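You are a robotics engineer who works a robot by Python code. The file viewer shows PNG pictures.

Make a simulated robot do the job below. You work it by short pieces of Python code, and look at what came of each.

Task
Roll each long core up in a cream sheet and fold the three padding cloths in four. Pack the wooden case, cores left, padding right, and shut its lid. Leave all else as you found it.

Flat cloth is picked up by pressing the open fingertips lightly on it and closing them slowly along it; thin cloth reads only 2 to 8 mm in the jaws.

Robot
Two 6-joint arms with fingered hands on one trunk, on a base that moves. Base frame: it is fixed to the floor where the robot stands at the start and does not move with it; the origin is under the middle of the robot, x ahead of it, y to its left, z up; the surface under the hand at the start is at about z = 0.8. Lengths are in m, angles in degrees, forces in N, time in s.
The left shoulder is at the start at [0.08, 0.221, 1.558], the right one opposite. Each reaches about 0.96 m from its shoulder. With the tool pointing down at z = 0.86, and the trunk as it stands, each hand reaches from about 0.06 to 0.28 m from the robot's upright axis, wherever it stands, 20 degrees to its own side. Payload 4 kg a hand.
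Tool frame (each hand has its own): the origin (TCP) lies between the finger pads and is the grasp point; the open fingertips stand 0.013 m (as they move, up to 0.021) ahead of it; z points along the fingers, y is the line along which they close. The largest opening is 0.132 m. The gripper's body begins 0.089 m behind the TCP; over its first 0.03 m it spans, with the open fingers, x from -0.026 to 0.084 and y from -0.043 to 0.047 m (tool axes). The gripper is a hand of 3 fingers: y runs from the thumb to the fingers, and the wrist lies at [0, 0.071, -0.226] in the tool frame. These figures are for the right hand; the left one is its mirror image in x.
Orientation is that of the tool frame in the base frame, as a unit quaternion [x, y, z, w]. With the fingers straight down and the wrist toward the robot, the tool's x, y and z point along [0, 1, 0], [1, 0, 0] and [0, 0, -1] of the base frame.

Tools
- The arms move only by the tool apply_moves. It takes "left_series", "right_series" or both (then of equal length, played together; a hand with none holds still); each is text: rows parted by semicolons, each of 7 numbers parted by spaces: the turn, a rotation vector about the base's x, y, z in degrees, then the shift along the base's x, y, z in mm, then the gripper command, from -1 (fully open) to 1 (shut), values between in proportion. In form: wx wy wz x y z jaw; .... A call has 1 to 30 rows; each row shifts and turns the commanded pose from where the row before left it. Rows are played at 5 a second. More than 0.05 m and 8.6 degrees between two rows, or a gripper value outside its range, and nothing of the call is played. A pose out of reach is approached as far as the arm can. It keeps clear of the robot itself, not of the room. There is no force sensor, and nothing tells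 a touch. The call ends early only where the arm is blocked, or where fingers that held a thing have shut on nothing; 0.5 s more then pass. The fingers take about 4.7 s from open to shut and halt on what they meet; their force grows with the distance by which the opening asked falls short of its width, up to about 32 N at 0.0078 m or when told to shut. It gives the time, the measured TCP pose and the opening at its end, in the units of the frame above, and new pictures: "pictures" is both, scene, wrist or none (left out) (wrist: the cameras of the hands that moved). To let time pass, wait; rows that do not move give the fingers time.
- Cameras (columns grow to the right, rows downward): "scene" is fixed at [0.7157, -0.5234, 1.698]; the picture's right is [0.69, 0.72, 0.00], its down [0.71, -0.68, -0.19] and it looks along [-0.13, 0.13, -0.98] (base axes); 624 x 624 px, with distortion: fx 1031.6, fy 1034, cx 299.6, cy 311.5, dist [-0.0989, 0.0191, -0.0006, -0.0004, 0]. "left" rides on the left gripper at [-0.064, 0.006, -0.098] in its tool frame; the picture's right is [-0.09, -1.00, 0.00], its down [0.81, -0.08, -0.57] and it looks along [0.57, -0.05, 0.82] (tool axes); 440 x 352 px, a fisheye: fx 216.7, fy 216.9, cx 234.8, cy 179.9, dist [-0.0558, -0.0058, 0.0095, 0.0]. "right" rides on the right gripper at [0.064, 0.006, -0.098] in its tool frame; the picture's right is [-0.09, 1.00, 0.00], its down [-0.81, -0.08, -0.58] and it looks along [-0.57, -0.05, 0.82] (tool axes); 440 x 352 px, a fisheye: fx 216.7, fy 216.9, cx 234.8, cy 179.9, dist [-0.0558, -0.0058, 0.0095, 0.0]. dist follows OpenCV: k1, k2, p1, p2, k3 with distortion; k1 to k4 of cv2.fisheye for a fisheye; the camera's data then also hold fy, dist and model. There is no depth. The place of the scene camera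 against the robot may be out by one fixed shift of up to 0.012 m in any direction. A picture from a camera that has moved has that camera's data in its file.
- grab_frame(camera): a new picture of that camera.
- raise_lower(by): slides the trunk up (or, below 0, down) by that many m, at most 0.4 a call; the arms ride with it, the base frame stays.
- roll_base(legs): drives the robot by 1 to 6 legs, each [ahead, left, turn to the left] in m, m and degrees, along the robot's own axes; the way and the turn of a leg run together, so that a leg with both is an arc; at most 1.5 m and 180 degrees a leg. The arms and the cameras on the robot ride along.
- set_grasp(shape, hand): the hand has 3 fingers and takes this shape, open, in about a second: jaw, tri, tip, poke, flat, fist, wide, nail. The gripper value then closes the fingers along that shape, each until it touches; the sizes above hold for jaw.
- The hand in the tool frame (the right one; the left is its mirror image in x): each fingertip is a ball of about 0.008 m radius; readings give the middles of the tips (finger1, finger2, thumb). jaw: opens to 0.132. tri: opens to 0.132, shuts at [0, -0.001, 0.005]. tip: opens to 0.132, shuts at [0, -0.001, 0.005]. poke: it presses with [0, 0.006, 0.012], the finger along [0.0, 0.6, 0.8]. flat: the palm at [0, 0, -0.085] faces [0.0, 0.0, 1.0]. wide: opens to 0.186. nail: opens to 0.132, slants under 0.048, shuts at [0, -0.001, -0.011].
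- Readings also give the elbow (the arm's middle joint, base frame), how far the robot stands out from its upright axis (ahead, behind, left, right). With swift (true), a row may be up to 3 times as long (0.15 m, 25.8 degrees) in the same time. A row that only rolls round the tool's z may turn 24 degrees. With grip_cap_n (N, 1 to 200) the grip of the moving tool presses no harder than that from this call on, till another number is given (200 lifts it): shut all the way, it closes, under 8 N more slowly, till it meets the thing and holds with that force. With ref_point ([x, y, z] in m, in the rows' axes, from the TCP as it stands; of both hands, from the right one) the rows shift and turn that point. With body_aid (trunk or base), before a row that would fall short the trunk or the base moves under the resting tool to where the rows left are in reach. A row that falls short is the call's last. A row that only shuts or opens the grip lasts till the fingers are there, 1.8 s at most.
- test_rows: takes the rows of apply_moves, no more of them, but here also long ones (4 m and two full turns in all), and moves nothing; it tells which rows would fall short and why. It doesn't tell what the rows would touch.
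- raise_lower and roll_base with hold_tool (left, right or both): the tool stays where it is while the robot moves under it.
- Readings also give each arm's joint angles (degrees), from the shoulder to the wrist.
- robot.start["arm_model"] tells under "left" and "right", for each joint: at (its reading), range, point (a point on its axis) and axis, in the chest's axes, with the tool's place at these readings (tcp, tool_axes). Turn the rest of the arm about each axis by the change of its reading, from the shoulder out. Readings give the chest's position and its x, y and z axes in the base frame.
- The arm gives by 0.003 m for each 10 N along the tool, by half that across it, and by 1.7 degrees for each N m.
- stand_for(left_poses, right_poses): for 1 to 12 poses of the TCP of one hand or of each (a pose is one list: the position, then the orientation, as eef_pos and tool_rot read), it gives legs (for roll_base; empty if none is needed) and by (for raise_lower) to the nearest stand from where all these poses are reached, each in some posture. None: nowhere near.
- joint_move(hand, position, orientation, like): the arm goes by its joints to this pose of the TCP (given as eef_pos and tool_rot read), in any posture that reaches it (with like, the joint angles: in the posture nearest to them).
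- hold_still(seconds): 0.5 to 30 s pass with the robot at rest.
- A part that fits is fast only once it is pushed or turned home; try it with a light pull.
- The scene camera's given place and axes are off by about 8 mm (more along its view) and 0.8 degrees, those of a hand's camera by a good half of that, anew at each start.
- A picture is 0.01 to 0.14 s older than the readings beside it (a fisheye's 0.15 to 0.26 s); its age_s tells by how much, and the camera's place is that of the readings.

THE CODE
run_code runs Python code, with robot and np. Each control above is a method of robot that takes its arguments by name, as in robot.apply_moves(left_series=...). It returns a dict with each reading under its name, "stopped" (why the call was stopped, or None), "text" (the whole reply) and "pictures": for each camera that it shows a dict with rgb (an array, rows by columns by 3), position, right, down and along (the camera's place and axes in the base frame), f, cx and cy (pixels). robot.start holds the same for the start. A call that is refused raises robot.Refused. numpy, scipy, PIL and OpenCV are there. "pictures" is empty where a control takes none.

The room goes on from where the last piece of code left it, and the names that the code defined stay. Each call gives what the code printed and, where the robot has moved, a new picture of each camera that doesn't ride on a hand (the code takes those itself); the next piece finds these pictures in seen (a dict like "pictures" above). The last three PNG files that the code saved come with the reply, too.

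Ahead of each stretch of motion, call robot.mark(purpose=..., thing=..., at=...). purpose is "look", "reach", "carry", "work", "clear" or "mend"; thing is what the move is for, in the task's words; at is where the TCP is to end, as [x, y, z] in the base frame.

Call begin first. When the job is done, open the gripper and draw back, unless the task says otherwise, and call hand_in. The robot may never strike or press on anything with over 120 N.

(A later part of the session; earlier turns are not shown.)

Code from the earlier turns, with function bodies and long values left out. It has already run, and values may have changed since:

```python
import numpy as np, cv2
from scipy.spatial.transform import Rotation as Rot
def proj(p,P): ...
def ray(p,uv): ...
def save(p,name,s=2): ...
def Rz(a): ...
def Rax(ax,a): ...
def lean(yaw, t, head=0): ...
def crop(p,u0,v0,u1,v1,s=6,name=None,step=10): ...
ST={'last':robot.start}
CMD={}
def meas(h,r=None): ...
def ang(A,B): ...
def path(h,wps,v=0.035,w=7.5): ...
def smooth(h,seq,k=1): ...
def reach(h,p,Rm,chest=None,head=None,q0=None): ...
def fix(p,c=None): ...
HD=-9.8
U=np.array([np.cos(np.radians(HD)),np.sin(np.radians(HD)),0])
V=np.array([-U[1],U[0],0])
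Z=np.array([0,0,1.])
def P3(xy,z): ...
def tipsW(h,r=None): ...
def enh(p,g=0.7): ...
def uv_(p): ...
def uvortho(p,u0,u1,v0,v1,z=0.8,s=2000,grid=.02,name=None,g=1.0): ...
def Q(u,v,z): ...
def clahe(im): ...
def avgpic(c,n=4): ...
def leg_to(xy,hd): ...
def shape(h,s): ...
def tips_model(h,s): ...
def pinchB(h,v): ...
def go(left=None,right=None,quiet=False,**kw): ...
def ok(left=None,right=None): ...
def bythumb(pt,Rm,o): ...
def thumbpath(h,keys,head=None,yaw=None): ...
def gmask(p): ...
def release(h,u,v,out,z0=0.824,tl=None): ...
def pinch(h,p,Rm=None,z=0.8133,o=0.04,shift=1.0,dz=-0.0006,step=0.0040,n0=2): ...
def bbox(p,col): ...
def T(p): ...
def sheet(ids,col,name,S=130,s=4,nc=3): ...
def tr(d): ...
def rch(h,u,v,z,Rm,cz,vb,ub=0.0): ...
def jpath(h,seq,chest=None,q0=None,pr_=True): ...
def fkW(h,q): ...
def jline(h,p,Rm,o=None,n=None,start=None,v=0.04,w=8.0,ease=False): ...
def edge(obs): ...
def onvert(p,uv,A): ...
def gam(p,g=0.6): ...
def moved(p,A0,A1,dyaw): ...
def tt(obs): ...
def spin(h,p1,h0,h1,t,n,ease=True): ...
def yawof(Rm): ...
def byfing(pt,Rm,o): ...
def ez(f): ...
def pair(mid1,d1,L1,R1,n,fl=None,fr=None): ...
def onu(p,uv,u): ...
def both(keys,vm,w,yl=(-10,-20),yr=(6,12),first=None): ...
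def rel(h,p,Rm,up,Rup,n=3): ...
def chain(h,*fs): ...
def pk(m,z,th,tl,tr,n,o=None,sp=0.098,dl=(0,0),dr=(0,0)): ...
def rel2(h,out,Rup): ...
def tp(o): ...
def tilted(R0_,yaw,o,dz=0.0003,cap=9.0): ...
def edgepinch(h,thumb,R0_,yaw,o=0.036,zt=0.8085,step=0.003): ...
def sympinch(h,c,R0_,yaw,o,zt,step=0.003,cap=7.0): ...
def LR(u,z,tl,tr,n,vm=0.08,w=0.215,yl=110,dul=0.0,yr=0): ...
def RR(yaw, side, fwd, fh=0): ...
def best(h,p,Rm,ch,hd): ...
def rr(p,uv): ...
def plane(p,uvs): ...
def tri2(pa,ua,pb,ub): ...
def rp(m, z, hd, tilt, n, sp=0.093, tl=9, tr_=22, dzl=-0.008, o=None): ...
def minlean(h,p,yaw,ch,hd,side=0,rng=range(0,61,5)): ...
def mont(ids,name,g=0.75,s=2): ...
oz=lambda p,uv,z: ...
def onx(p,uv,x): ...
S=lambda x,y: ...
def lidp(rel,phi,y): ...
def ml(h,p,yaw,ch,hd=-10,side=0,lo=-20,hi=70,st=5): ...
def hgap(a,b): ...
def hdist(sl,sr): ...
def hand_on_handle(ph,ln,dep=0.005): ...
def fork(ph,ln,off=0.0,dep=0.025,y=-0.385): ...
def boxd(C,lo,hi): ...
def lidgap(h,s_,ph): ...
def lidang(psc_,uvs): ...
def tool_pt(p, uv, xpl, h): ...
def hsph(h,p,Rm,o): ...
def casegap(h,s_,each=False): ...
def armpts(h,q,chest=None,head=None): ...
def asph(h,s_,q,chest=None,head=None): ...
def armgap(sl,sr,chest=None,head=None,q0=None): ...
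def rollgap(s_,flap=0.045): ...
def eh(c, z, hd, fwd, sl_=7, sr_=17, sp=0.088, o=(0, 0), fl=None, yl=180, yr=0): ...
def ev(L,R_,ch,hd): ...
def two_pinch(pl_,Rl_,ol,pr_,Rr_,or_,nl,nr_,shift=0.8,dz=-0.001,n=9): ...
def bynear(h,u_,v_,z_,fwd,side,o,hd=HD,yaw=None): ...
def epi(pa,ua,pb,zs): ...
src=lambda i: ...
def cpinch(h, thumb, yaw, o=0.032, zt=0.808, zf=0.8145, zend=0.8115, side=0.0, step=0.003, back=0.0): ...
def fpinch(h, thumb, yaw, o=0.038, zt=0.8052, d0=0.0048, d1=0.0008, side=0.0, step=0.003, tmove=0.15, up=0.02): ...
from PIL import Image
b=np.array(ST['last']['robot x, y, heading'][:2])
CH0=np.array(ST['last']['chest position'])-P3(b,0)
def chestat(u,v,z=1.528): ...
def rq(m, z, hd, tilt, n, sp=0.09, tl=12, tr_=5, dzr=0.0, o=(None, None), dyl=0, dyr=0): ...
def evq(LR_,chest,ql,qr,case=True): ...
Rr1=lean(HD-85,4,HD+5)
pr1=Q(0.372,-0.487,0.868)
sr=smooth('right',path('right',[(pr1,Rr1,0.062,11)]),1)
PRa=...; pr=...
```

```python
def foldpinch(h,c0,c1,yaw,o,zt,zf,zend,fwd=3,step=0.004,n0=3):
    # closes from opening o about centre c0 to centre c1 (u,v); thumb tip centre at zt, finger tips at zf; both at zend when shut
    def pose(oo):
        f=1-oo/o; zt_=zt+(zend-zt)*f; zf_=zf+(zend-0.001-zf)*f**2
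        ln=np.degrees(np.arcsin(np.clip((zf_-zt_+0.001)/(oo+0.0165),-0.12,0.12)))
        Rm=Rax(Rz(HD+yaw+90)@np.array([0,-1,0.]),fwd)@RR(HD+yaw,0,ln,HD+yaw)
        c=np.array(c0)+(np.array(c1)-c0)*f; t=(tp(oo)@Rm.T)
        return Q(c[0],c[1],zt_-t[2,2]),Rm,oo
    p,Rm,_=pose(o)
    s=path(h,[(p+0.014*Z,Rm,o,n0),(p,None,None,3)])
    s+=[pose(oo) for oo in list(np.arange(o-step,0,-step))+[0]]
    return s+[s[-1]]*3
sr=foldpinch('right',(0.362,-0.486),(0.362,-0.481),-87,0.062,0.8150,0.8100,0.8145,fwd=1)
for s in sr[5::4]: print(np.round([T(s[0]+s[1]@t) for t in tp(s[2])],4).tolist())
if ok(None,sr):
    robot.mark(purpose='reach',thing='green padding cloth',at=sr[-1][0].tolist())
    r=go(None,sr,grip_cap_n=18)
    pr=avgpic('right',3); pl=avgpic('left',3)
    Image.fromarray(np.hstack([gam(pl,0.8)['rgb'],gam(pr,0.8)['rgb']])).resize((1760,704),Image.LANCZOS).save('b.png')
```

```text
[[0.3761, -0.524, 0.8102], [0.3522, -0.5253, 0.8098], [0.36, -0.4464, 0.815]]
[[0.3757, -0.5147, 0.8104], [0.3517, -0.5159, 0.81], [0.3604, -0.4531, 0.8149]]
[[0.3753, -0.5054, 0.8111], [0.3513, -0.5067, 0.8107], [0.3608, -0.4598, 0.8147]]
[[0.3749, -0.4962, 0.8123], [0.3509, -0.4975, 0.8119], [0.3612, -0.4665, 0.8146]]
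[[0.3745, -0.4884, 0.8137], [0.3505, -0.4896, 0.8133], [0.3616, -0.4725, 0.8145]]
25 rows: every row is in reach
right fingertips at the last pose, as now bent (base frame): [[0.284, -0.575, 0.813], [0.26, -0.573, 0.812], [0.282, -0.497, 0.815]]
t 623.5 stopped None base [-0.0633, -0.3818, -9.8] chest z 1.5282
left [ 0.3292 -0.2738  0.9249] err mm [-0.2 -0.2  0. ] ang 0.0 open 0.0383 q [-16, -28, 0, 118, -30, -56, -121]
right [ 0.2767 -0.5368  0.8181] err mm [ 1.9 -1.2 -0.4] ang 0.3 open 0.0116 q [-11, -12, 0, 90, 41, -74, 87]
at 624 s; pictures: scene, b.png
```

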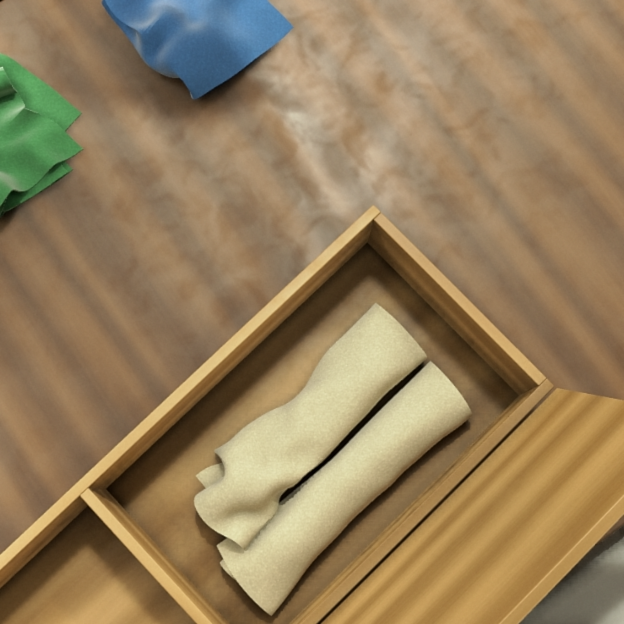

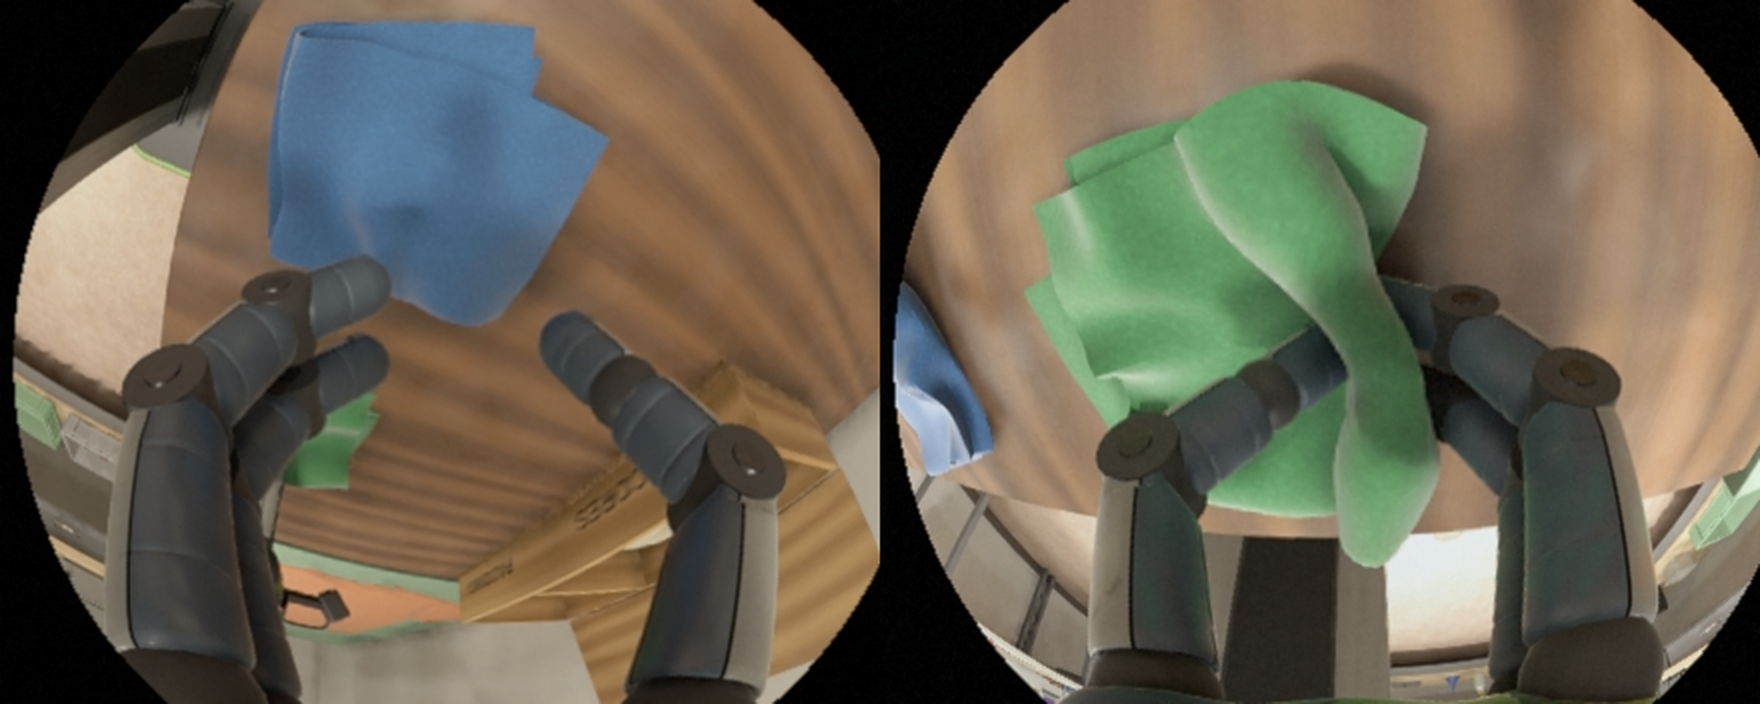

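```python
p0,R0c,_=CMD['right']
sr=smooth('right',path('right',[(p0+0.014*Z,None,None,2),(p0+0.05*Z+0.015*V,None,None,3),(p0+0.095*Z+0.045*V,None,None,3)]),1)
print(armgap(None,sr))
if ok(None,sr):
    robot.mark(purpose='carry',thing='green padding cloth',at=sr[-1][0].tolist())
    r=go(None,sr)
    pr=avgpic('right',3); pl=avgpic('left',3); ps=avgpic('scene',3)
    Image.fromarray(np.hstack([gam(pl,0.8)['rgb'],gam(pr,0.8)['rgb']])).resize((1760,704),Image.LANCZOS).save('b.png')
    crop(gam(ps,.7),0,30,160,260,4,'c.png')
```

```text
[0.186 0.184 0.179 0.174 0.167 0.157 0.147 0.136]
8 rows: every row is in reach
right fingertips at the last pose, as now bent (base frame): [[0.295, -0.504, 0.911], [0.271, -0.5, 0.909], [0.285, -0.484, 0.914]]
t 625.7 stopped None base [-0.0633, -0.3818, -9.8] chest z 1.5282
left [ 0.3293 -0.2738  0.9249] err mm [-0.1 -0.2  0. ] ang 0.0 open 0.0383 q [-16, -28, 0, 118, -30, -56, -121]
right [ 0.284  -0.4927  0.9132] err mm [ 1.5 -1.4 -0.3] ang 0.2 open 0.0112 q [-20, -13, 0, 107, 38, -81, 105]
at 626 s; pictures: scene, b.png, c.png
```

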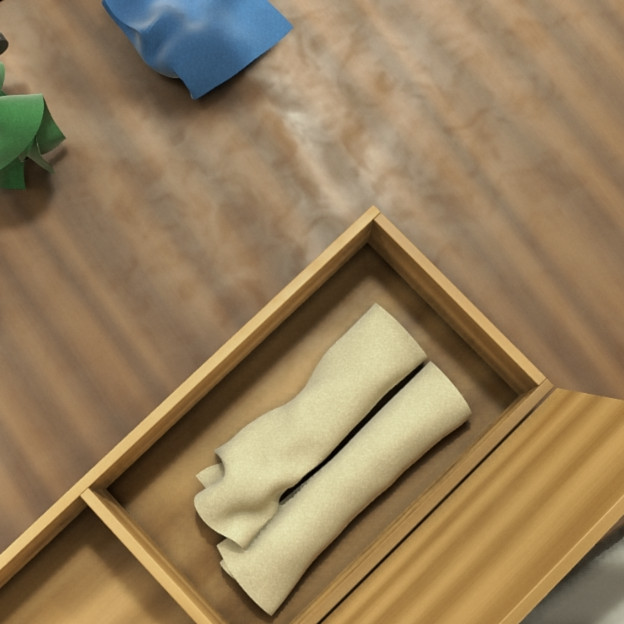

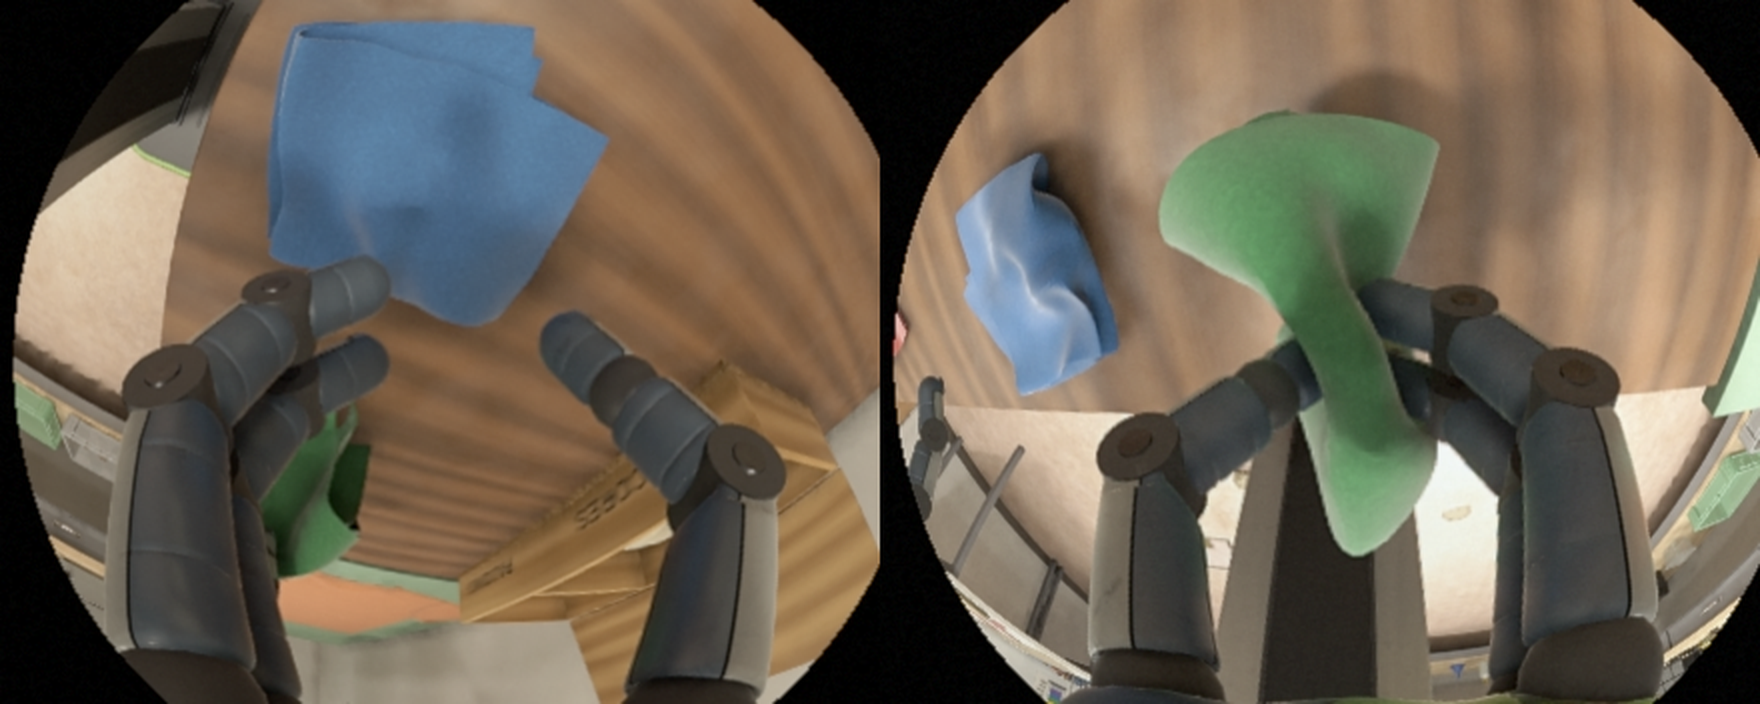

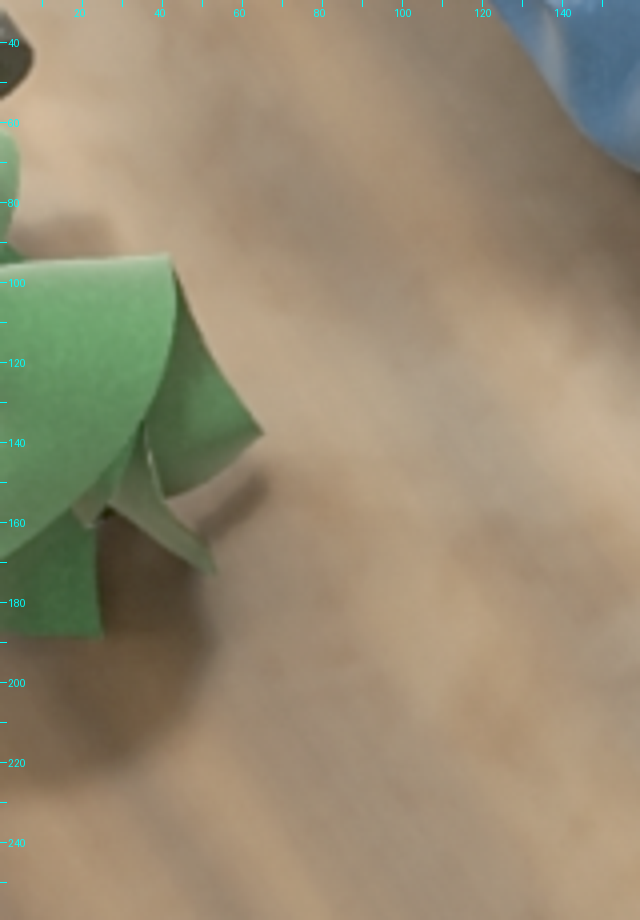

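```python
pH=Q(0.50,-0.41,1.06); Rh=lean(HD+18,8,HD)
RL=lean(HD+15,72,HD-75); C0=Q(0.49,-0.36,0.945); pLp=C0-0.115*RL[:,2]
print(reach('right',pH,Rh,q0=[-20,-10,0,100,20,-80,0]),reach('left',pLp,RL,q0=[-9,-7,0,66,75,-80,-13]),reach('left',C0,RL,q0=[-9,-7,0,66,75,-80,-13]))
p0,R0c,_=CMD['right']
sr=smooth('right',path('right',[(p0+0.05*Z+0.01*U,lean(HD-72,2,HD),None,3),(Q(0.44,-0.425,1.03),lean(HD-25,6,HD),None,7),(pH,Rh,None,7)]),1)
mid=(Q(0.40,-0.20,0.965),lean(HD-70,35,HD-70),0.04)
sl=chain('left',lambda:jline('left',*mid),lambda:jline('left',pLp,RL,0.04)); sl=smooth('left',sl,1)
print(len(sl),len(sr)); _=jpath('left',sl[::3]); _=jpath('right',sr[::3]); print(armgap(sl,sr)); print([round(casegap('left',s),3) for s in sl[::2]])
print(ok(sl,sr))
```

```text
(array([ -25.08827807,   22.62349045,    0.        ,   98.59153479,
          4.53720136, -115.        ,   11.40987498]), np.float64(0.2578627299579913)) (array([  19.96350723,    8.54032887,    0.        ,   69.0909886 ,
         60.26541693, -115.        ,  -17.10764732]), np.float64(0.09703790602739386)) (array([   4.17127369,   12.35992475,    0.        ,   56.89493663,
         64.58114995, -112.31347929,  -17.5285523 ]), np.float64(4.870004321894696e-06))
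jline: target error left 0.097 [  20.    9.    0.   69.   60. -115.  -17.]
25 17
[ 0.372 -0.213  0.925] [-15, -25, 0, 117, -28, -61, -118] 0.000
[ 0.376 -0.213  0.928] [-9, -22, 0, 116, -22, -73, -107] 0.000
[ 0.384 -0.212  0.938] [-3, -18, 0, 116, -16, -84, -96] 0.000
[ 0.394 -0.206  0.953] [2, -15, 0, 115, -9, -96, -85] 0.000
[ 0.405 -0.212  0.96 ] [7, -11, 0, 112, 0, -105, -74] 0.000
[ 0.421 -0.239  0.952] [11, -6, 0, 101, 15, -110, -62] 0.000
[ 0.436 -0.255  0.954] [14, -1, 0, 90, 30, -115, -49] 0.009
[ 0.45  -0.26   0.964] [17, 4, 0, 80, 45, -115, -34] 0.053
[ 0.462 -0.254  0.981] [20, 9, 0, 69, 60, -115, -17] 0.097
[ 0.365 -0.436  0.93 ] [-19, -11, 0, 108, 39, -87, 102] 0.000
[ 0.382 -0.434  0.973] [-19, -6, 0, 110, 40, -103, 93] 0.000
[ 0.411 -0.43   1.001] [-19, 2, 0, 107, 39, -115, 80] 0.020
[ 0.44  -0.425  1.029] [-20, 10, 0, 104, 36, -115, 64] 0.113
[ 0.466 -0.419  1.043] [-21, 16, 0, 101, 27, -115, 46] 0.189
[ 0.491 -0.412  1.056] [-24, 21, 0, 99, 11, -115, 21] 0.248
[0.134 0.134 0.135 0.137 0.14  0.144 0.149 0.156 0.159 0.16  0.162 0.16
 0.157 0.154 0.152 0.152 0.151 0.147 0.143 0.139 0.137 0.136 0.136 0.138
 0.14 ]
[np.float64(0.109), np.float64(0.108), np.float64(0.109), np.float64(0.114), np.float64(0.12), np.float64(0.13), np.float64(0.129), np.float64(0.121), np.float64(0.12), np.float64(0.125), np.float64(0.136), np.float64(0.151), np.float64(0.151)]
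25 rows: left hand would fall short: row 19, 20, 21, 22, 23, 24, 25 (row 19: joint 5 at its end (1 is at the shoulder); short by 0.003 m and 4.0 degrees; the last pose is in reach with the trunk moved by -0.55 m; with body_aid the robot looks for a place from which the rows are in reach)
right hand would fall short: row 7, 8, 9, 10, 11, 12, 13, 14, 15, 16, 17 (row 7: joint 5 at its end (1 is at the shoulder); short by 0.008 m and 4.0 degrees; no clear posture reaches the last pose from here; it does with the base 0.424 m ahead and 0.424 to the left; with body_aid the robot looks for a place from which the rows are in reach)
left fingertips at the last pose, as now bent (base frame): [[0.439, -0.336, 0.99], [0.438, -0.329, 0.967], [0.384, -0.336, 0.979]]
right fingertips at the last pose, as now bent (base frame): [[0.432, -0.477, 1.058], [0.435, -0.5, 1.058], [0.417, -0.491, 1.059]]
False
at 626 s; pictures: scene
```

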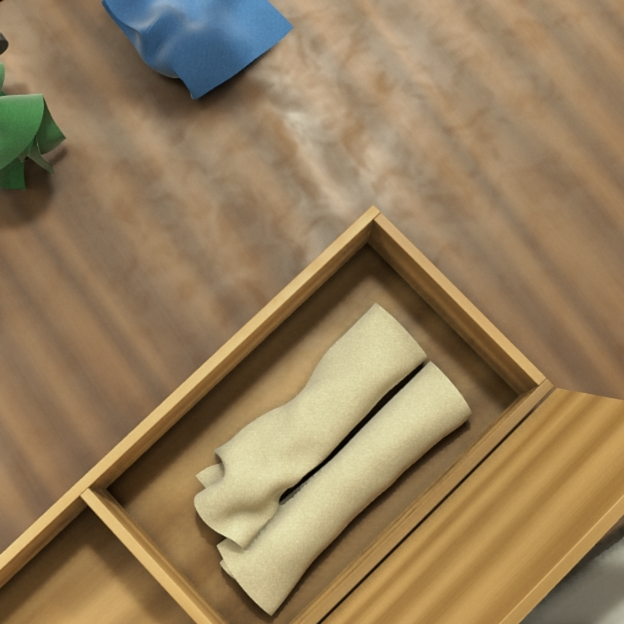

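```python
for pH in (Q(0.48,-0.41,1.05),Q(0.45,-0.41,1.04)):
  for yw in (0,20,35):
    for t in (30,40):
        a=reach('right',pH,lean(HD+yw,t,HD+15),q0=[-20,0,0,100,20,-80,0]); print(T(pH).round(2),yw,t,np.round(a[0]).astype(int).tolist(),round(a[1],3))
C0=Q(0.46,-0.37,0.94)
for hd in (-45,-55,-65):
  for t in (65,78):
    RL=lean(HD+hd+90,t,HD+hd); a=reach('left',C0-0.115*RL[:,2],RL,q0=[-9,-7,0,66,75,-80,-13]); b_=reach('left',C0,RL,q0=a[0])
    print(hd,t,np.round(a[0]).astype(int).tolist(),round(a[1],3),np.round(b_[0]).astype(int).tolist(),round(b_[1],3))
```

```text
[ 0.48 -0.41  1.05] 0 30 [-25, 5, 0, 113, 14, -115, 29] 0.059
[ 0.48 -0.41  1.05] 0 40 [-26, -2, 0, 117, 10, -112, 27] 0.0
[ 0.48 -0.41  1.05] 20 30 [-28, 6, 0, 112, -1, -115, 9] 0.089
[ 0.48 -0.41  1.05] 20 40 [-30, -1, 0, 116, -3, -115, 10] 0.01
[ 0.48 -0.41  1.05] 35 30 [-31, 6, 0, 112, -12, -115, -7] 0.089
[ 0.48 -0.41  1.05] 35 40 [-33, 0, 0, 116, -14, -115, -4] 0.013
[ 0.45 -0.41  1.04] 0 30 [-27, 0, 0, 116, 14, -115, 31] 0.049
[ 0.45 -0.41  1.04] 0 40 [-28, -6, 0, 120, 10, -111, 29] 0.0
[ 0.45 -0.41  1.04] 20 30 [-31, 1, 0, 115, 0, -115, 11] 0.081
[ 0.45 -0.41  1.04] 20 40 [-32, -5, 0, 119, -3, -115, 12] 0.001
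[ 0.45 -0.41  1.04] 35 30 [-34, 1, 0, 115, -12, -115, -4] 0.085
[ 0.45 -0.41  1.04] 35 40 [-36, -5, 0, 118, -14, -115, -1] 0.007
-45 65 [17, -23, 0, 105, 69, -101, 4] 0.0 [-2, -11, 0, 88, 72, -82, 5] 0.0
-45 78 [23, -21, 0, 91, 75, -104, -15] 0.0 [0, -10, 0, 77, 83, -83, -14] 0.0
-55 65 [19, -15, 0, 99, 67, -113, 2] 0.0 [1, -6, 0, 83, 70, -93, 1] 0.0
-55 78 [24, -12, 0, 84, 70, -114, -17] 0.0 [3, -4, 0, 72, 78, -94, -16] 0.0
-65 65 [19, -7, 0, 92, 64, -115, -2] 0.049 [2, 0, 0, 77, 66, -103, -3] 0.0
-65 78 [23, -3, 0, 76, 66, -115, -20] 0.051 [4, 2, 0, 65, 73, -104, -19] 0.0
at 626 s; pictures: none, as the robot has not moved
```

```python
pH=Q(0.46,-0.42,1.03); Rh=lean(HD+22,40,HD+15)
C0=Q(0.465,-0.37,0.925); RL=lean(HD+37,72,HD-53); pLp=C0-0.115*RL[:,2]
p0,R0c,_=CMD['right']
sr=smooth('right',path('right',[(p0+0.05*Z+0.01*U,lean(HD-72,8,HD),None,3),(Q(0.42,-0.425,1.01),lean(HD-25,26,HD+8),None,8),(pH,Rh,None,8)]),1)
sl=jline('left',pLp,RL,0.04,w=8.3)
print(len(sl),len(sr)); _=jpath('left',sl[::3]); _=jpath('right',sr[::3]); print(armgap(sl,sr)); print([round(casegap('left',s),3) for s in sl[::2]])
if ok(sl,sr) and min(casegap('left',s) for s in sl)>0.05:
    robot.mark(purpose='mend',thing='green padding cloth',at=pLp.tolist())
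    r=go(sl,sr)
    pr=avgpic('right',3); pl=avgpic('left',3); ps=avgpic('scene',3)
    Image.fromarray(np.hstack([gam(pl,0.8)['rgb'],gam(pr,0.8)['rgb']])).resize((1760,704),Image.LANCZOS).save('b.png')
    crop(gam(ps,.7),0,60,240,300,4,'c.png')
```

```text
jline: target error left 0.0982 [  22.  -15.    0.   90. -111.  111. -172.]
24 19
[ 0.397 -0.203  0.932] [-15, -26, 0, 116, -34, -49, -123] 0.000
[ 0.464 -0.177  0.961] [-10, -25, 0, 112, -48, -26, -125] 0.000
[ 0.512 -0.168  0.996] [-5, -24, 0, 108, -117, -5, -73] 0.000
[ 0.541 -0.179  1.024] [3, -21, 0, 102, -164, -24, 18] 0.322
[ 0.55  -0.204  1.035] [7, -19, 0, 85, -164, -51, 1] 0.378
[ 0.537 -0.235  1.027] [10, -20, 0, 69, -164, -73, -19] 0.486
[ 0.502 -0.264  1.003] [13, -26, 0, 64, -164, -79, -29] 0.608
[ 0.446 -0.28   0.975] [32, 124, 0, 2, -161, -115, 74] 1.258
[ 0.365 -0.436  0.93 ] [-20, -12, 0, 109, 38, -85, 101] 0.000
[ 0.378 -0.435  0.969] [-21, -11, 0, 115, 36, -95, 90] 0.000
[ 0.396 -0.43   0.987] [-23, -9, 0, 116, 32, -103, 75] 0.000
[ 0.414 -0.426  1.004] [-24, -7, 0, 117, 26, -110, 59] 0.000
[ 0.43  -0.424  1.015] [-26, -5, 0, 117, 17, -114, 43] 0.000
[ 0.445 -0.422  1.022] [-29, -5, 0, 117, 6, -115, 26] 0.003
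[ 0.46 -0.42  1.03] [-31, -5, 0, 117, -5, -113, 8] 0.000
[0.136 0.135 0.138 0.14  0.144 0.149 0.144 0.137 0.13  0.125 0.121 0.116
 0.113 0.112 0.112 0.111 0.112 0.105 0.096 0.094 0.097 0.103 0.117 0.124]
[np.float64(0.111), np.float64(0.124), np.float64(0.143), np.float64(0.152), np.float64(0.145), np.float64(0.142), np.float64(0.141), np.float64(0.14), np.float64(0.141), np.float64(0.147), np.float64(0.16), np.float64(0.144)]
24 rows: left hand would fall short: row 7, 8, 9, 10, 11, 12, 13, 14, 15, 16, 17, 18, 19, 20, 21, 22, 23, 24 (row 7: the arm can't take that pose from this posture; short by 0.004 m and 2.0 degrees; another posture of the arm reaches the last pose; with body_aid the robot looks for a place from which the rows are in reach)
left fingertips at the last pose, as now bent (base frame): [[0.373, -0.342, 0.97], [0.37, -0.336, 0.947], [0.322, -0.363, 0.959]]
right fingertips at the last pose, as now bent (base frame): [[0.39, -0.479, 1.032], [0.395, -0.503, 1.034], [0.378, -0.495, 1.025]]
at 626 s; pictures: scene
```

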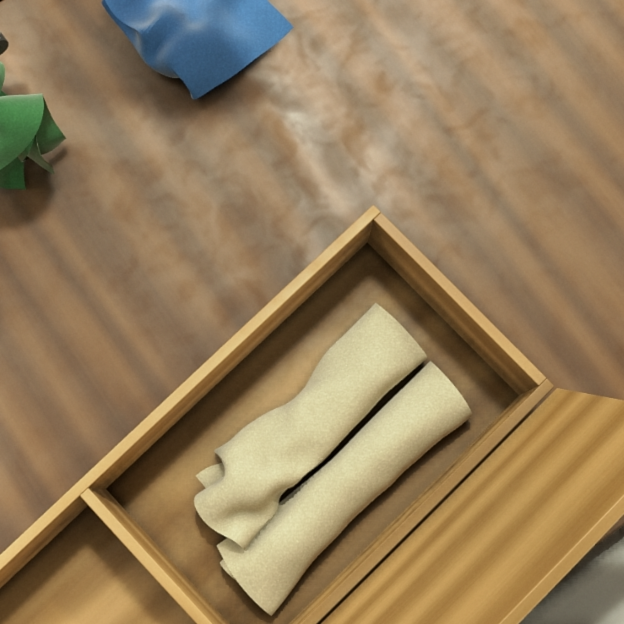

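```python
def jl2(h,p,Rm,o,qseed,n=None,v=0.04,w=8.2):
    p0,R0_,o0=CMD[h]; o=o0 if o is None else o
    qa,ea=reach(h,p0,R0_,q0=ST['last'][h+'_joint angles']); qb,eb=reach(h,p,Rm,q0=qseed)
    if eb>1e-3: print('jl2: target error',h,round(eb,4),np.round(qb))
    def gen(n):
        (Pa,Ra),(Pb,Rb)=fkW(h,qa),fkW(h,qb); out=[]
        for i in range(1,n+1):
            f=i/n; P,Rr=fkW(h,qa+(qb-qa)*f)
            P=P+(p0-Pa)*(1-f)+(np.array(p)-Pb)*f
            rv=Rot.from_matrix(R0_@Ra.T).as_rotvec()*(1-f)+Rot.from_matrix(Rm@Rb.T).as_rotvec()*f
            out.append((P,Rot.from_rotvec(rv).as_matrix()@Rr,o0+(o-o0)*f))
        return out
    if n: return gen(n)
    for n in range(1,60):
        s=[(p0,R0_,o0)]+gen(n)
        if all(np.linalg.norm(a[0]-b[0])<=v and ang(a[1],b[1])<=w for a,b in zip(s[:-1],s[1:])): return s[1:]
sl=jl2('left',pLp,RL,0.04,[20,-15,0,92,70,-110,-8])
sr=smooth('right',path('right',[(p0+0.05*Z+0.01*U,lean(HD-72,8,HD),None,3),(Q(0.42,-0.425,1.005),lean(HD-25,28,HD+8),None,9),(pH,lean(HD+22,41,HD+15),None,9)]),1)
print(len(sl),len(sr)); _=jpath('left',sl[::3]); print(armgap(sl,sr)); print([round(casegap('left',s),3) for s in sl[::2]])
if ok(sl,sr) and min(casegap('left',s) for s in sl)>0.05 and min(armgap(sl,sr))>0.02:
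    robot.mark(purpose='mend',thing='green padding cloth',at=pLp.tolist())
    r=go(sl,sr)
    pr=avgpic('right',3); pl=avgpic('left',3); ps=avgpic('scene',3)
    Image.fromarray(np.hstack([gam(pl,0.8)['rgb'],gam(pr,0.8)['rgb']])).resize((1760,704),Image.LANCZOS).save('b.png')
    crop(gam(ps,.7),0,60,240,300,4,'c.png')
```

```text
27 21
[ 0.366 -0.222  0.916] [-15, -26, 0, 116, -26, -59, -117] 0.000
[ 0.355 -0.249  0.9  ] [-11, -25, 0, 113, -15, -65, -105] 0.000
[ 0.352 -0.273  0.895] [-7, -23, 0, 110, -4, -71, -92] 0.000
[ 0.356 -0.291  0.897] [-3, -22, 0, 107, 7, -77, -80] 0.000
[ 0.364 -0.301  0.903] [2, -21, 0, 104, 18, -83, -68] 0.000
[ 0.375 -0.305  0.912] [6, -19, 0, 101, 28, -89, -55] 0.000
[ 0.385 -0.304  0.923] [10, -18, 0, 98, 39, -95, -43] 0.000
[ 0.393 -0.298  0.935] [14, -17, 0, 94, 50, -100, -31] 0.000
[ 0.398 -0.29   0.949] [19, -15, 0, 91, 61, -106, -18] 0.000
[0.128 0.123 0.121 0.117 0.114 0.111 0.11  0.11  0.111 0.111 0.111 0.111
 0.11  0.11  0.111 0.113 0.115 0.118 0.12  0.114 0.11  0.108 0.108 0.11
 0.113 0.118 0.124]
[np.float64(0.101), np.float64(0.085), np.float64(0.073), np.float64(0.066), np.float64(0.064), np.float64(0.065), np.float64(0.068), np.float64(0.073), np.float64(0.08), np.float64(0.091), np.float64(0.104), np.float64(0.118), np.float64(0.133), np.float64(0.139)]
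27 rows: every row is in reach
left fingertips at the last pose, as now bent (base frame): [[0.373, -0.342, 0.97], [0.369, -0.336, 0.947], [0.322, -0.363, 0.959]]
right fingertips at the last pose, as now bent (base frame): [[0.39, -0.479, 1.033], [0.395, -0.503, 1.034], [0.378, -0.494, 1.025]]
t 632.7 stopped None base [-0.0633, -0.3818, -9.8] chest z 1.5282
left [ 0.3448 -0.3469  0.9608] err mm [-0.4 -0.4  0.3] ang 0.4 open 0.0398 q [22, -15, 0, 90, 68, -111, -10]
right [ 0.3843 -0.4935  1.0297] err mm [ 2.5 -1.3 -0.3] ang 0.5 open 0.0104 q [-31, -6, 0, 118, -5, -113, 9]
at 633 s; pictures: scene, b.png, c.png
```

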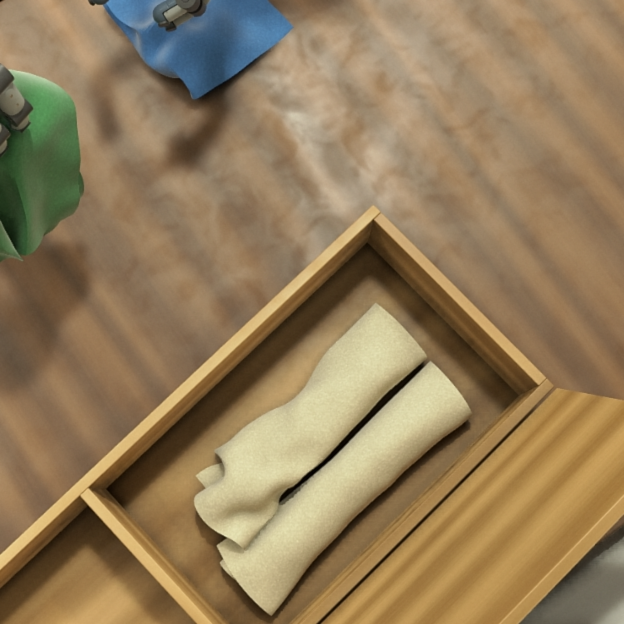

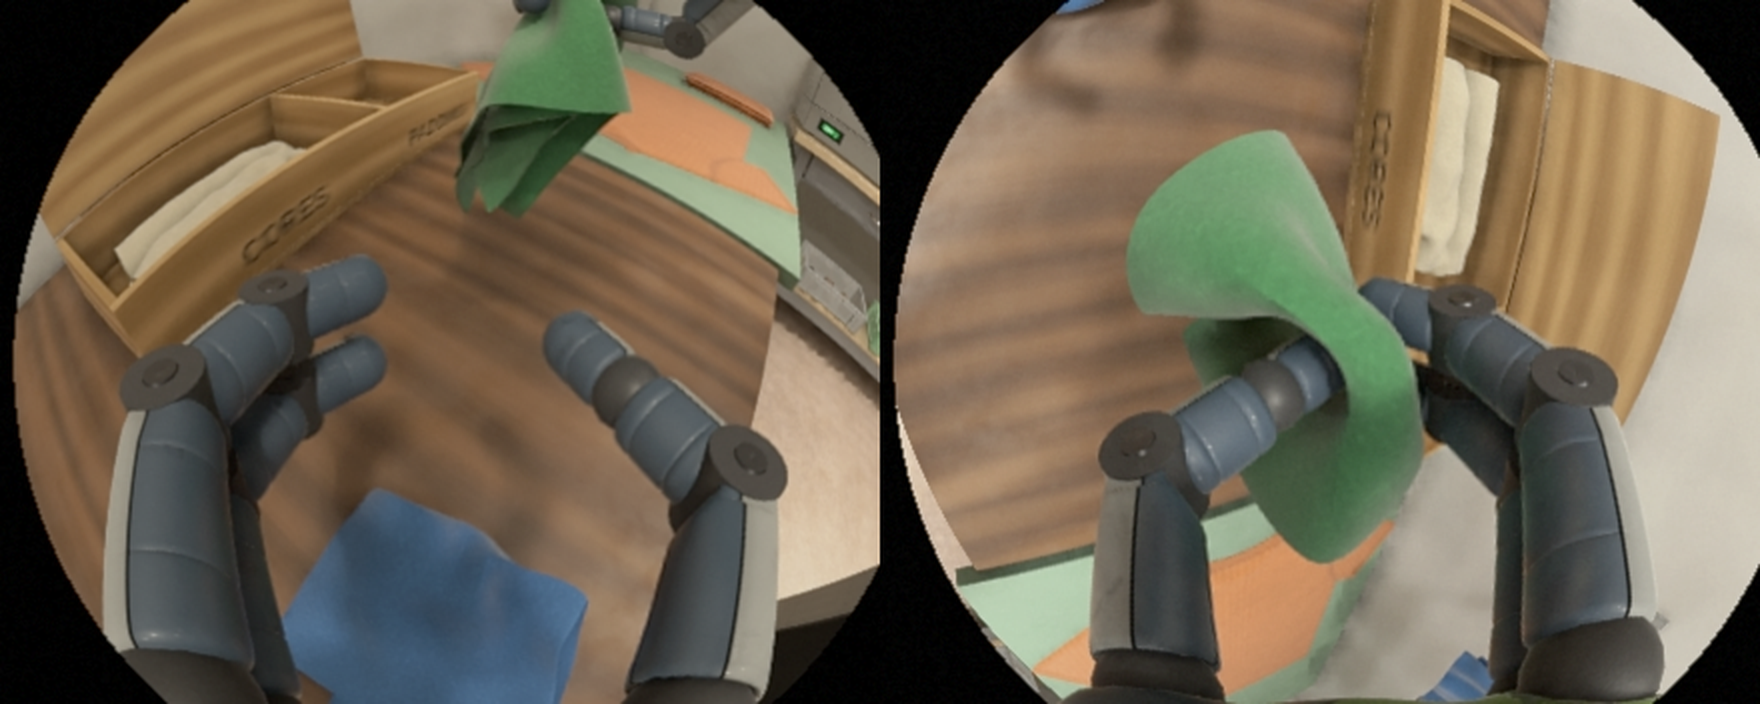

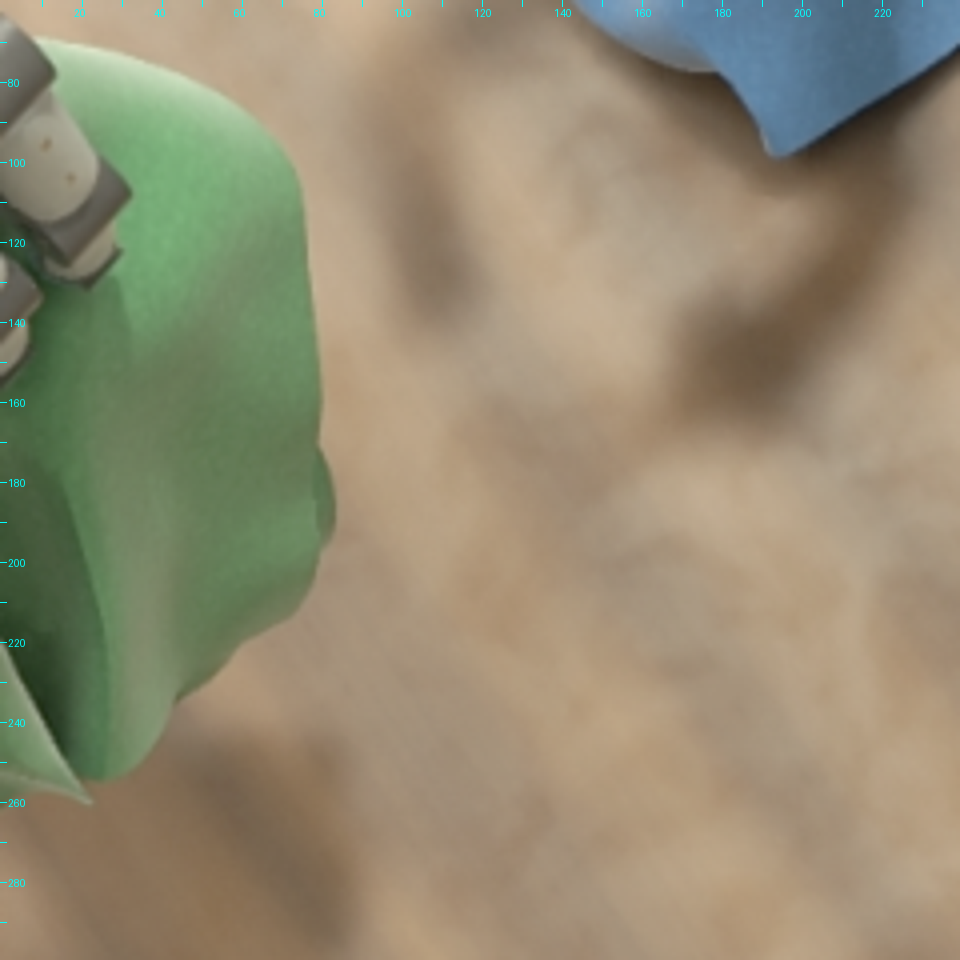

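```python
pl=avgpic('left',8); crop(gam(pl,.55),210,0,330,120,8,'a.png'); PLa=pl
v=fix(pl); print(T(v['position']).round(3))
for uv in [(232,107),(244,106),(260,109)]:
    d=ray(v,uv)[0]; print(uv,[T(v['position']+t*d).round(3).tolist() for t in (0.2,0.23,0.26,0.29)])
```

```text
[ 0.362 -0.226  1.046]
(232, 107) [[0.457, -0.36, 0.933], [0.471, -0.38, 0.915], [0.486, -0.4, 0.898], [0.5, -0.42, 0.881]]
(244, 106) [[0.449, -0.367, 0.934], [0.462, -0.388, 0.918], [0.475, -0.409, 0.901], [0.488, -0.431, 0.884]]
(260, 109) [[0.436, -0.374, 0.934], [0.447, -0.397, 0.918], [0.458, -0.419, 0.901], [0.469, -0.441, 0.884]]
at 633 s; pictures: a.png
```

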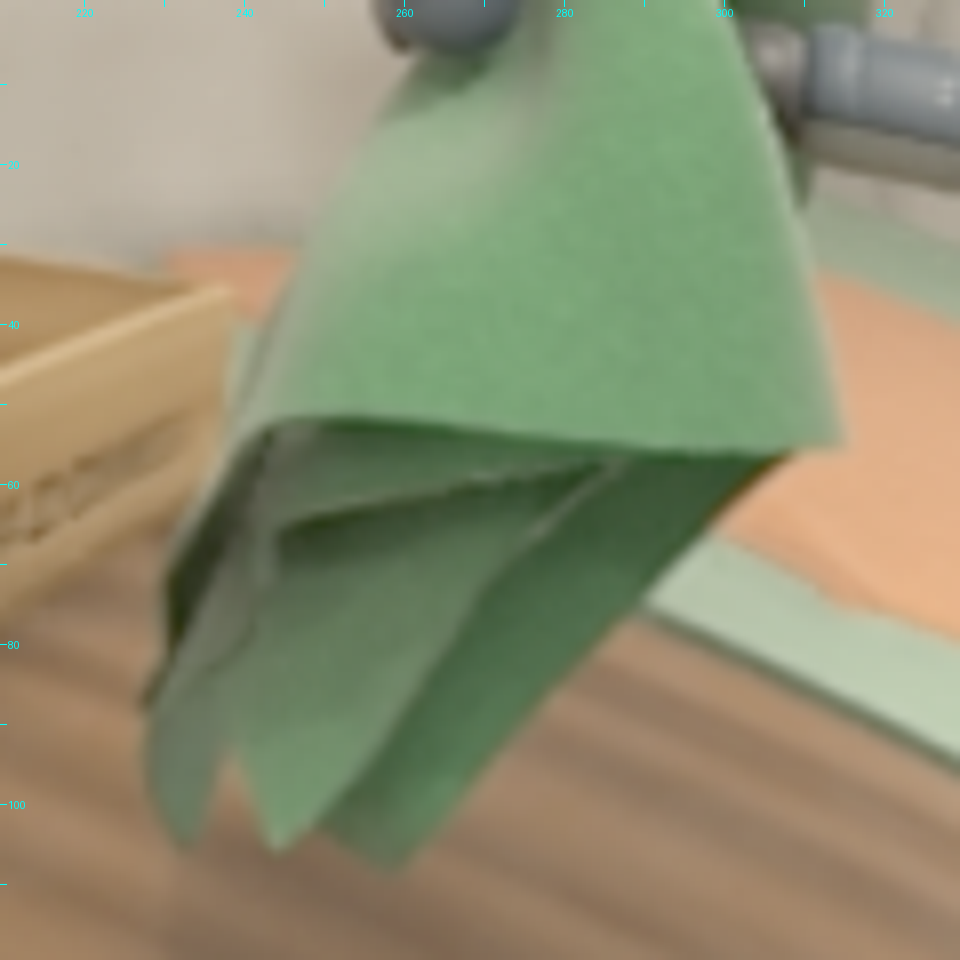

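```python
X0=v['position']+0.235*ray(v,(259,109))[0]; print(T(X0))
RL2=lean(HD+32,76,HD-58)
pA=X0+0.016*Z-0.055*RL2[:,2]-0.006*RL2[:,1]
sl=smooth('left',path('left',[(pA,RL2,0.03,6)]),1)
print(T(pA),armgap(sl,None)); _=jpath('left',sl[-1:])
if ok(sl,None):
    robot.mark(purpose='reach',thing='corner of the green padding cloth',at=(X0+0.016*Z).tolist())
    r=go(sl,None)
    pl=avgpic('left',6); PLb=pl
    save(gam(pl,.7),'l.png'); crop(gam(pl,.55),180,10,340,190,6,'a.png')
```

```text
[ 0.44976269 -0.39970379  0.91452573]
[ 0.41639459 -0.35762614  0.94383144] [0.115 0.106 0.097 0.089 0.082 0.075]
[ 0.416 -0.358  0.944] [6, -10, 0, 79, 74, -100, -14] 0.000
6 rows: every row is in reach
left fingertips at the last pose, as now bent (base frame): [[0.378, -0.421, 0.954], [0.376, -0.415, 0.931], [0.324, -0.439, 0.943]]
t 634.5 stopped None base [-0.0633, -0.3818, -9.8] chest z 1.5282
left [ 0.3487 -0.4241  0.9435] err mm [-0.7 -0.8 -0.3] ang 0.3 open 0.0289 q [7, -11, 0, 80, 74, -101, -14]
right [ 0.3841 -0.4935  1.0298] err mm [ 2.3 -1.3 -0.2] ang 0.5 open 0.0104 q [-31, -6, 0, 118, -5, -113, 9]
at 635 s; pictures: scene, l.png, a.png
```

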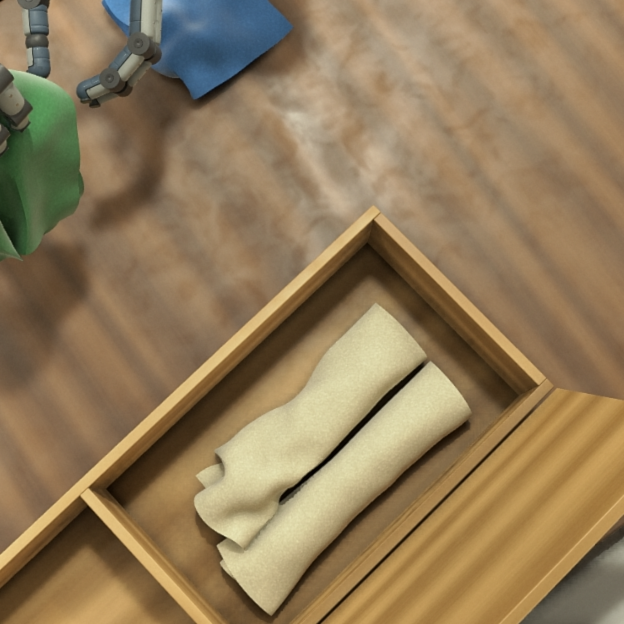

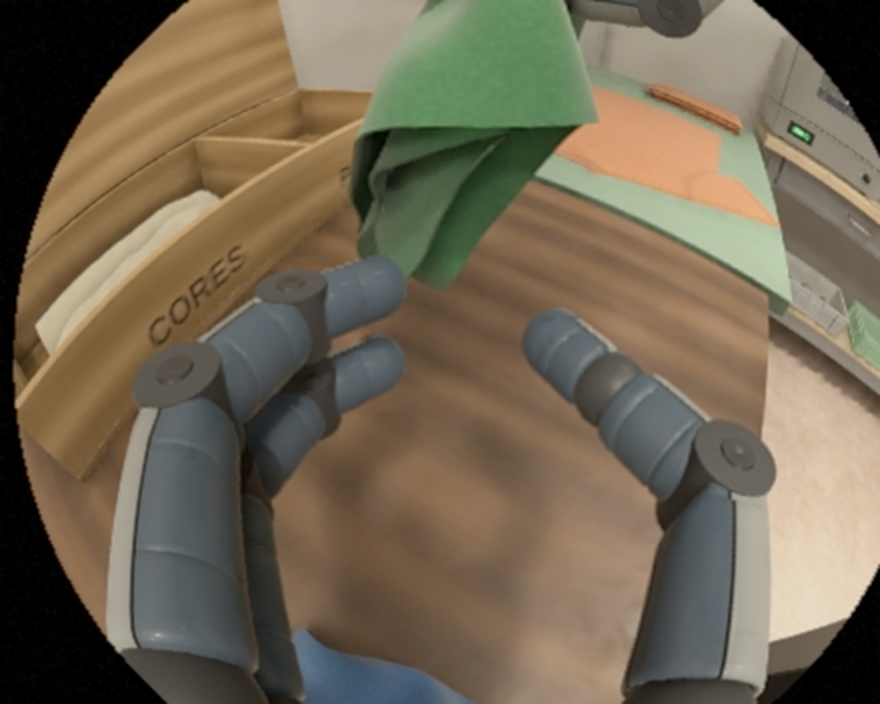

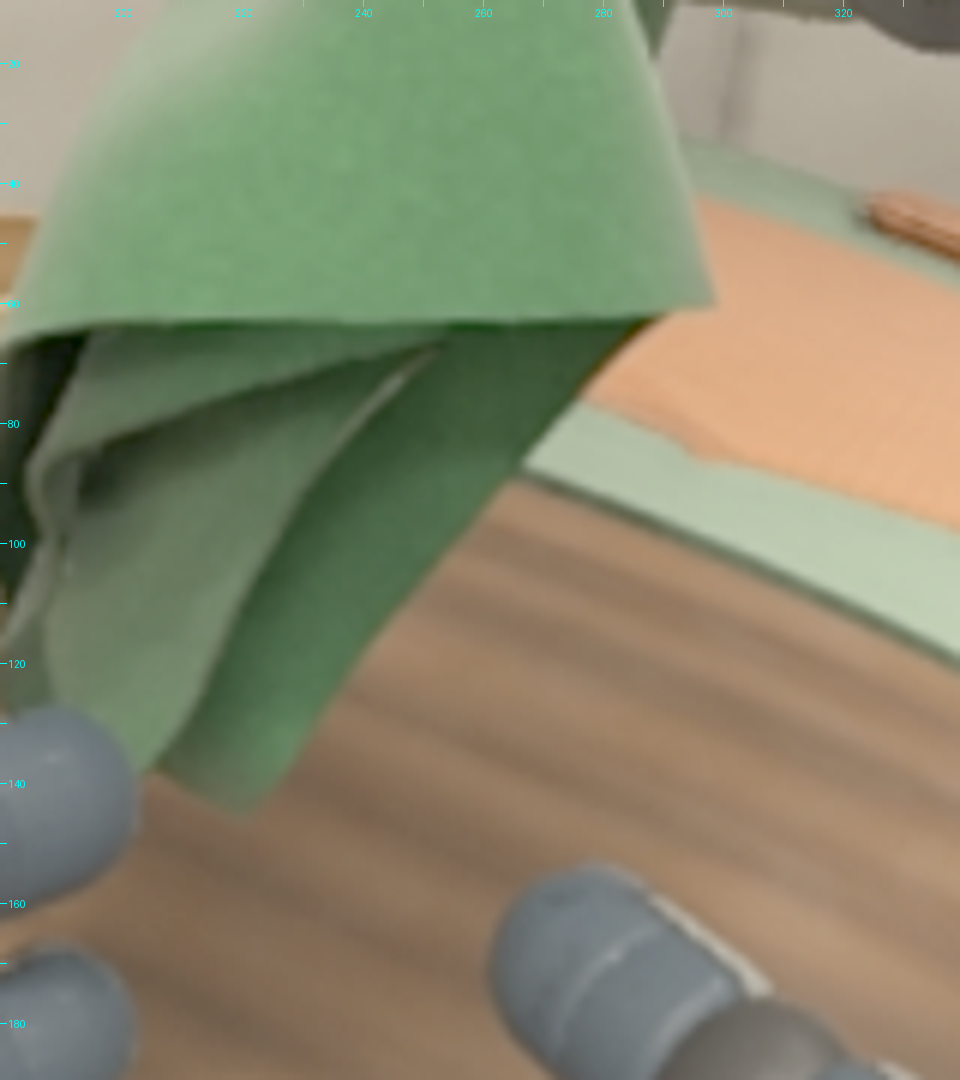

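```python
X,e=tri2(PLa,(259,109),PLb,(221,145)); print('To',T(X).round(4),e)
pr=avgpic('right',4); print('proj right',proj(fix(pr),X))
def curve3(pa,ca,pb,cb,n=60):
    ca=np.array(ca,float); cb=np.array(cb,float); out=[]
    fine=np.concatenate([np.linspace(a,b,n,endpoint=False) for a,b in zip(cb[:-1],cb[1:])])
    for ua in ca:
        R_=[tri2(pa,ua,pb,ub) for ub in fine]; k=int(np.argmin([r_[1] for r_ in R_])); out.append(R_[k][0]); print(ua,fine[k].round(0),T(R_[k][0]).round(3),round(R_[k][1],4))
    return np.array(out)
Eo=curve3(PLa,[(264,104),(272,93),(281,83),(290,74),(306,57)],PLb,[(221,145),(232,132),(241,118),(255,101),(267,86),(288,63)],20)
Ei=curve3(PLa,[(249,103),(257,93),(264,83),(271,72),(283,60)],PLb,[(200,143),(206,137),(214,124),(221,107),(231,91),(252,67)],20)
crop(gam(pr,.6),120,110,260,260,6,'a.png')
Rl=CMD['left'][1]; pc=meas('left')[0]
print('in tool frame: To',((X-pc)@Rl).round(3)); print(((Eo-pc)@Rl).round(3)); print(((Ei-pc)@Rl).round(3))
```

```text
To [ 0.4494 -0.3976  0.9187] 0.0010877112980338655
proj right [146.92385724  95.6772139 ]
[264. 104.] [234. 128.] [ 0.485 -0.479  0.871] 0.0
[272.  93.] [247. 110.] [ 0.535 -0.607  0.82 ] 0.0001
[281.  83.] [258.  97.] [ 0.548 -0.675  0.818] 0.0003
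[290.  74.] [267.  86.] [ 0.515 -0.63   0.871] 0.0002
[306.  57.] [286.  65.] [ 0.813 -1.637  0.616] 0.0003
[249. 103.] [207. 136.] [ 0.465 -0.4    0.918] 0.0
[257.  93.] [215. 121.] [ 0.458 -0.401  0.934] 0.0002
[264.  83.] [221. 108.] [ 0.447 -0.391  0.955] 0.0001
[271.  72.] [233.  89.] [ 0.454 -0.416  0.957] 0.0003
[283.  60.] [250.  69.] [ 0.45  -0.429  0.971] 0.0002
in tool frame: To [0.012 0.008 0.055]
[[ 0.036 -0.005  0.153]
 [ 0.054 -0.031  0.296]
 [ 0.04  -0.056  0.359]
 [ 0.002 -0.06   0.292]
 [ 0.004 -0.341  1.335]]
[[ 0.01   0.019  0.066]
 [-0.005  0.013  0.059]
 [-0.022  0.009  0.04 ]
 [-0.03   0.002  0.064]
 [-0.045 -0.009  0.069]]
at 635 s; pictures: a.png
```

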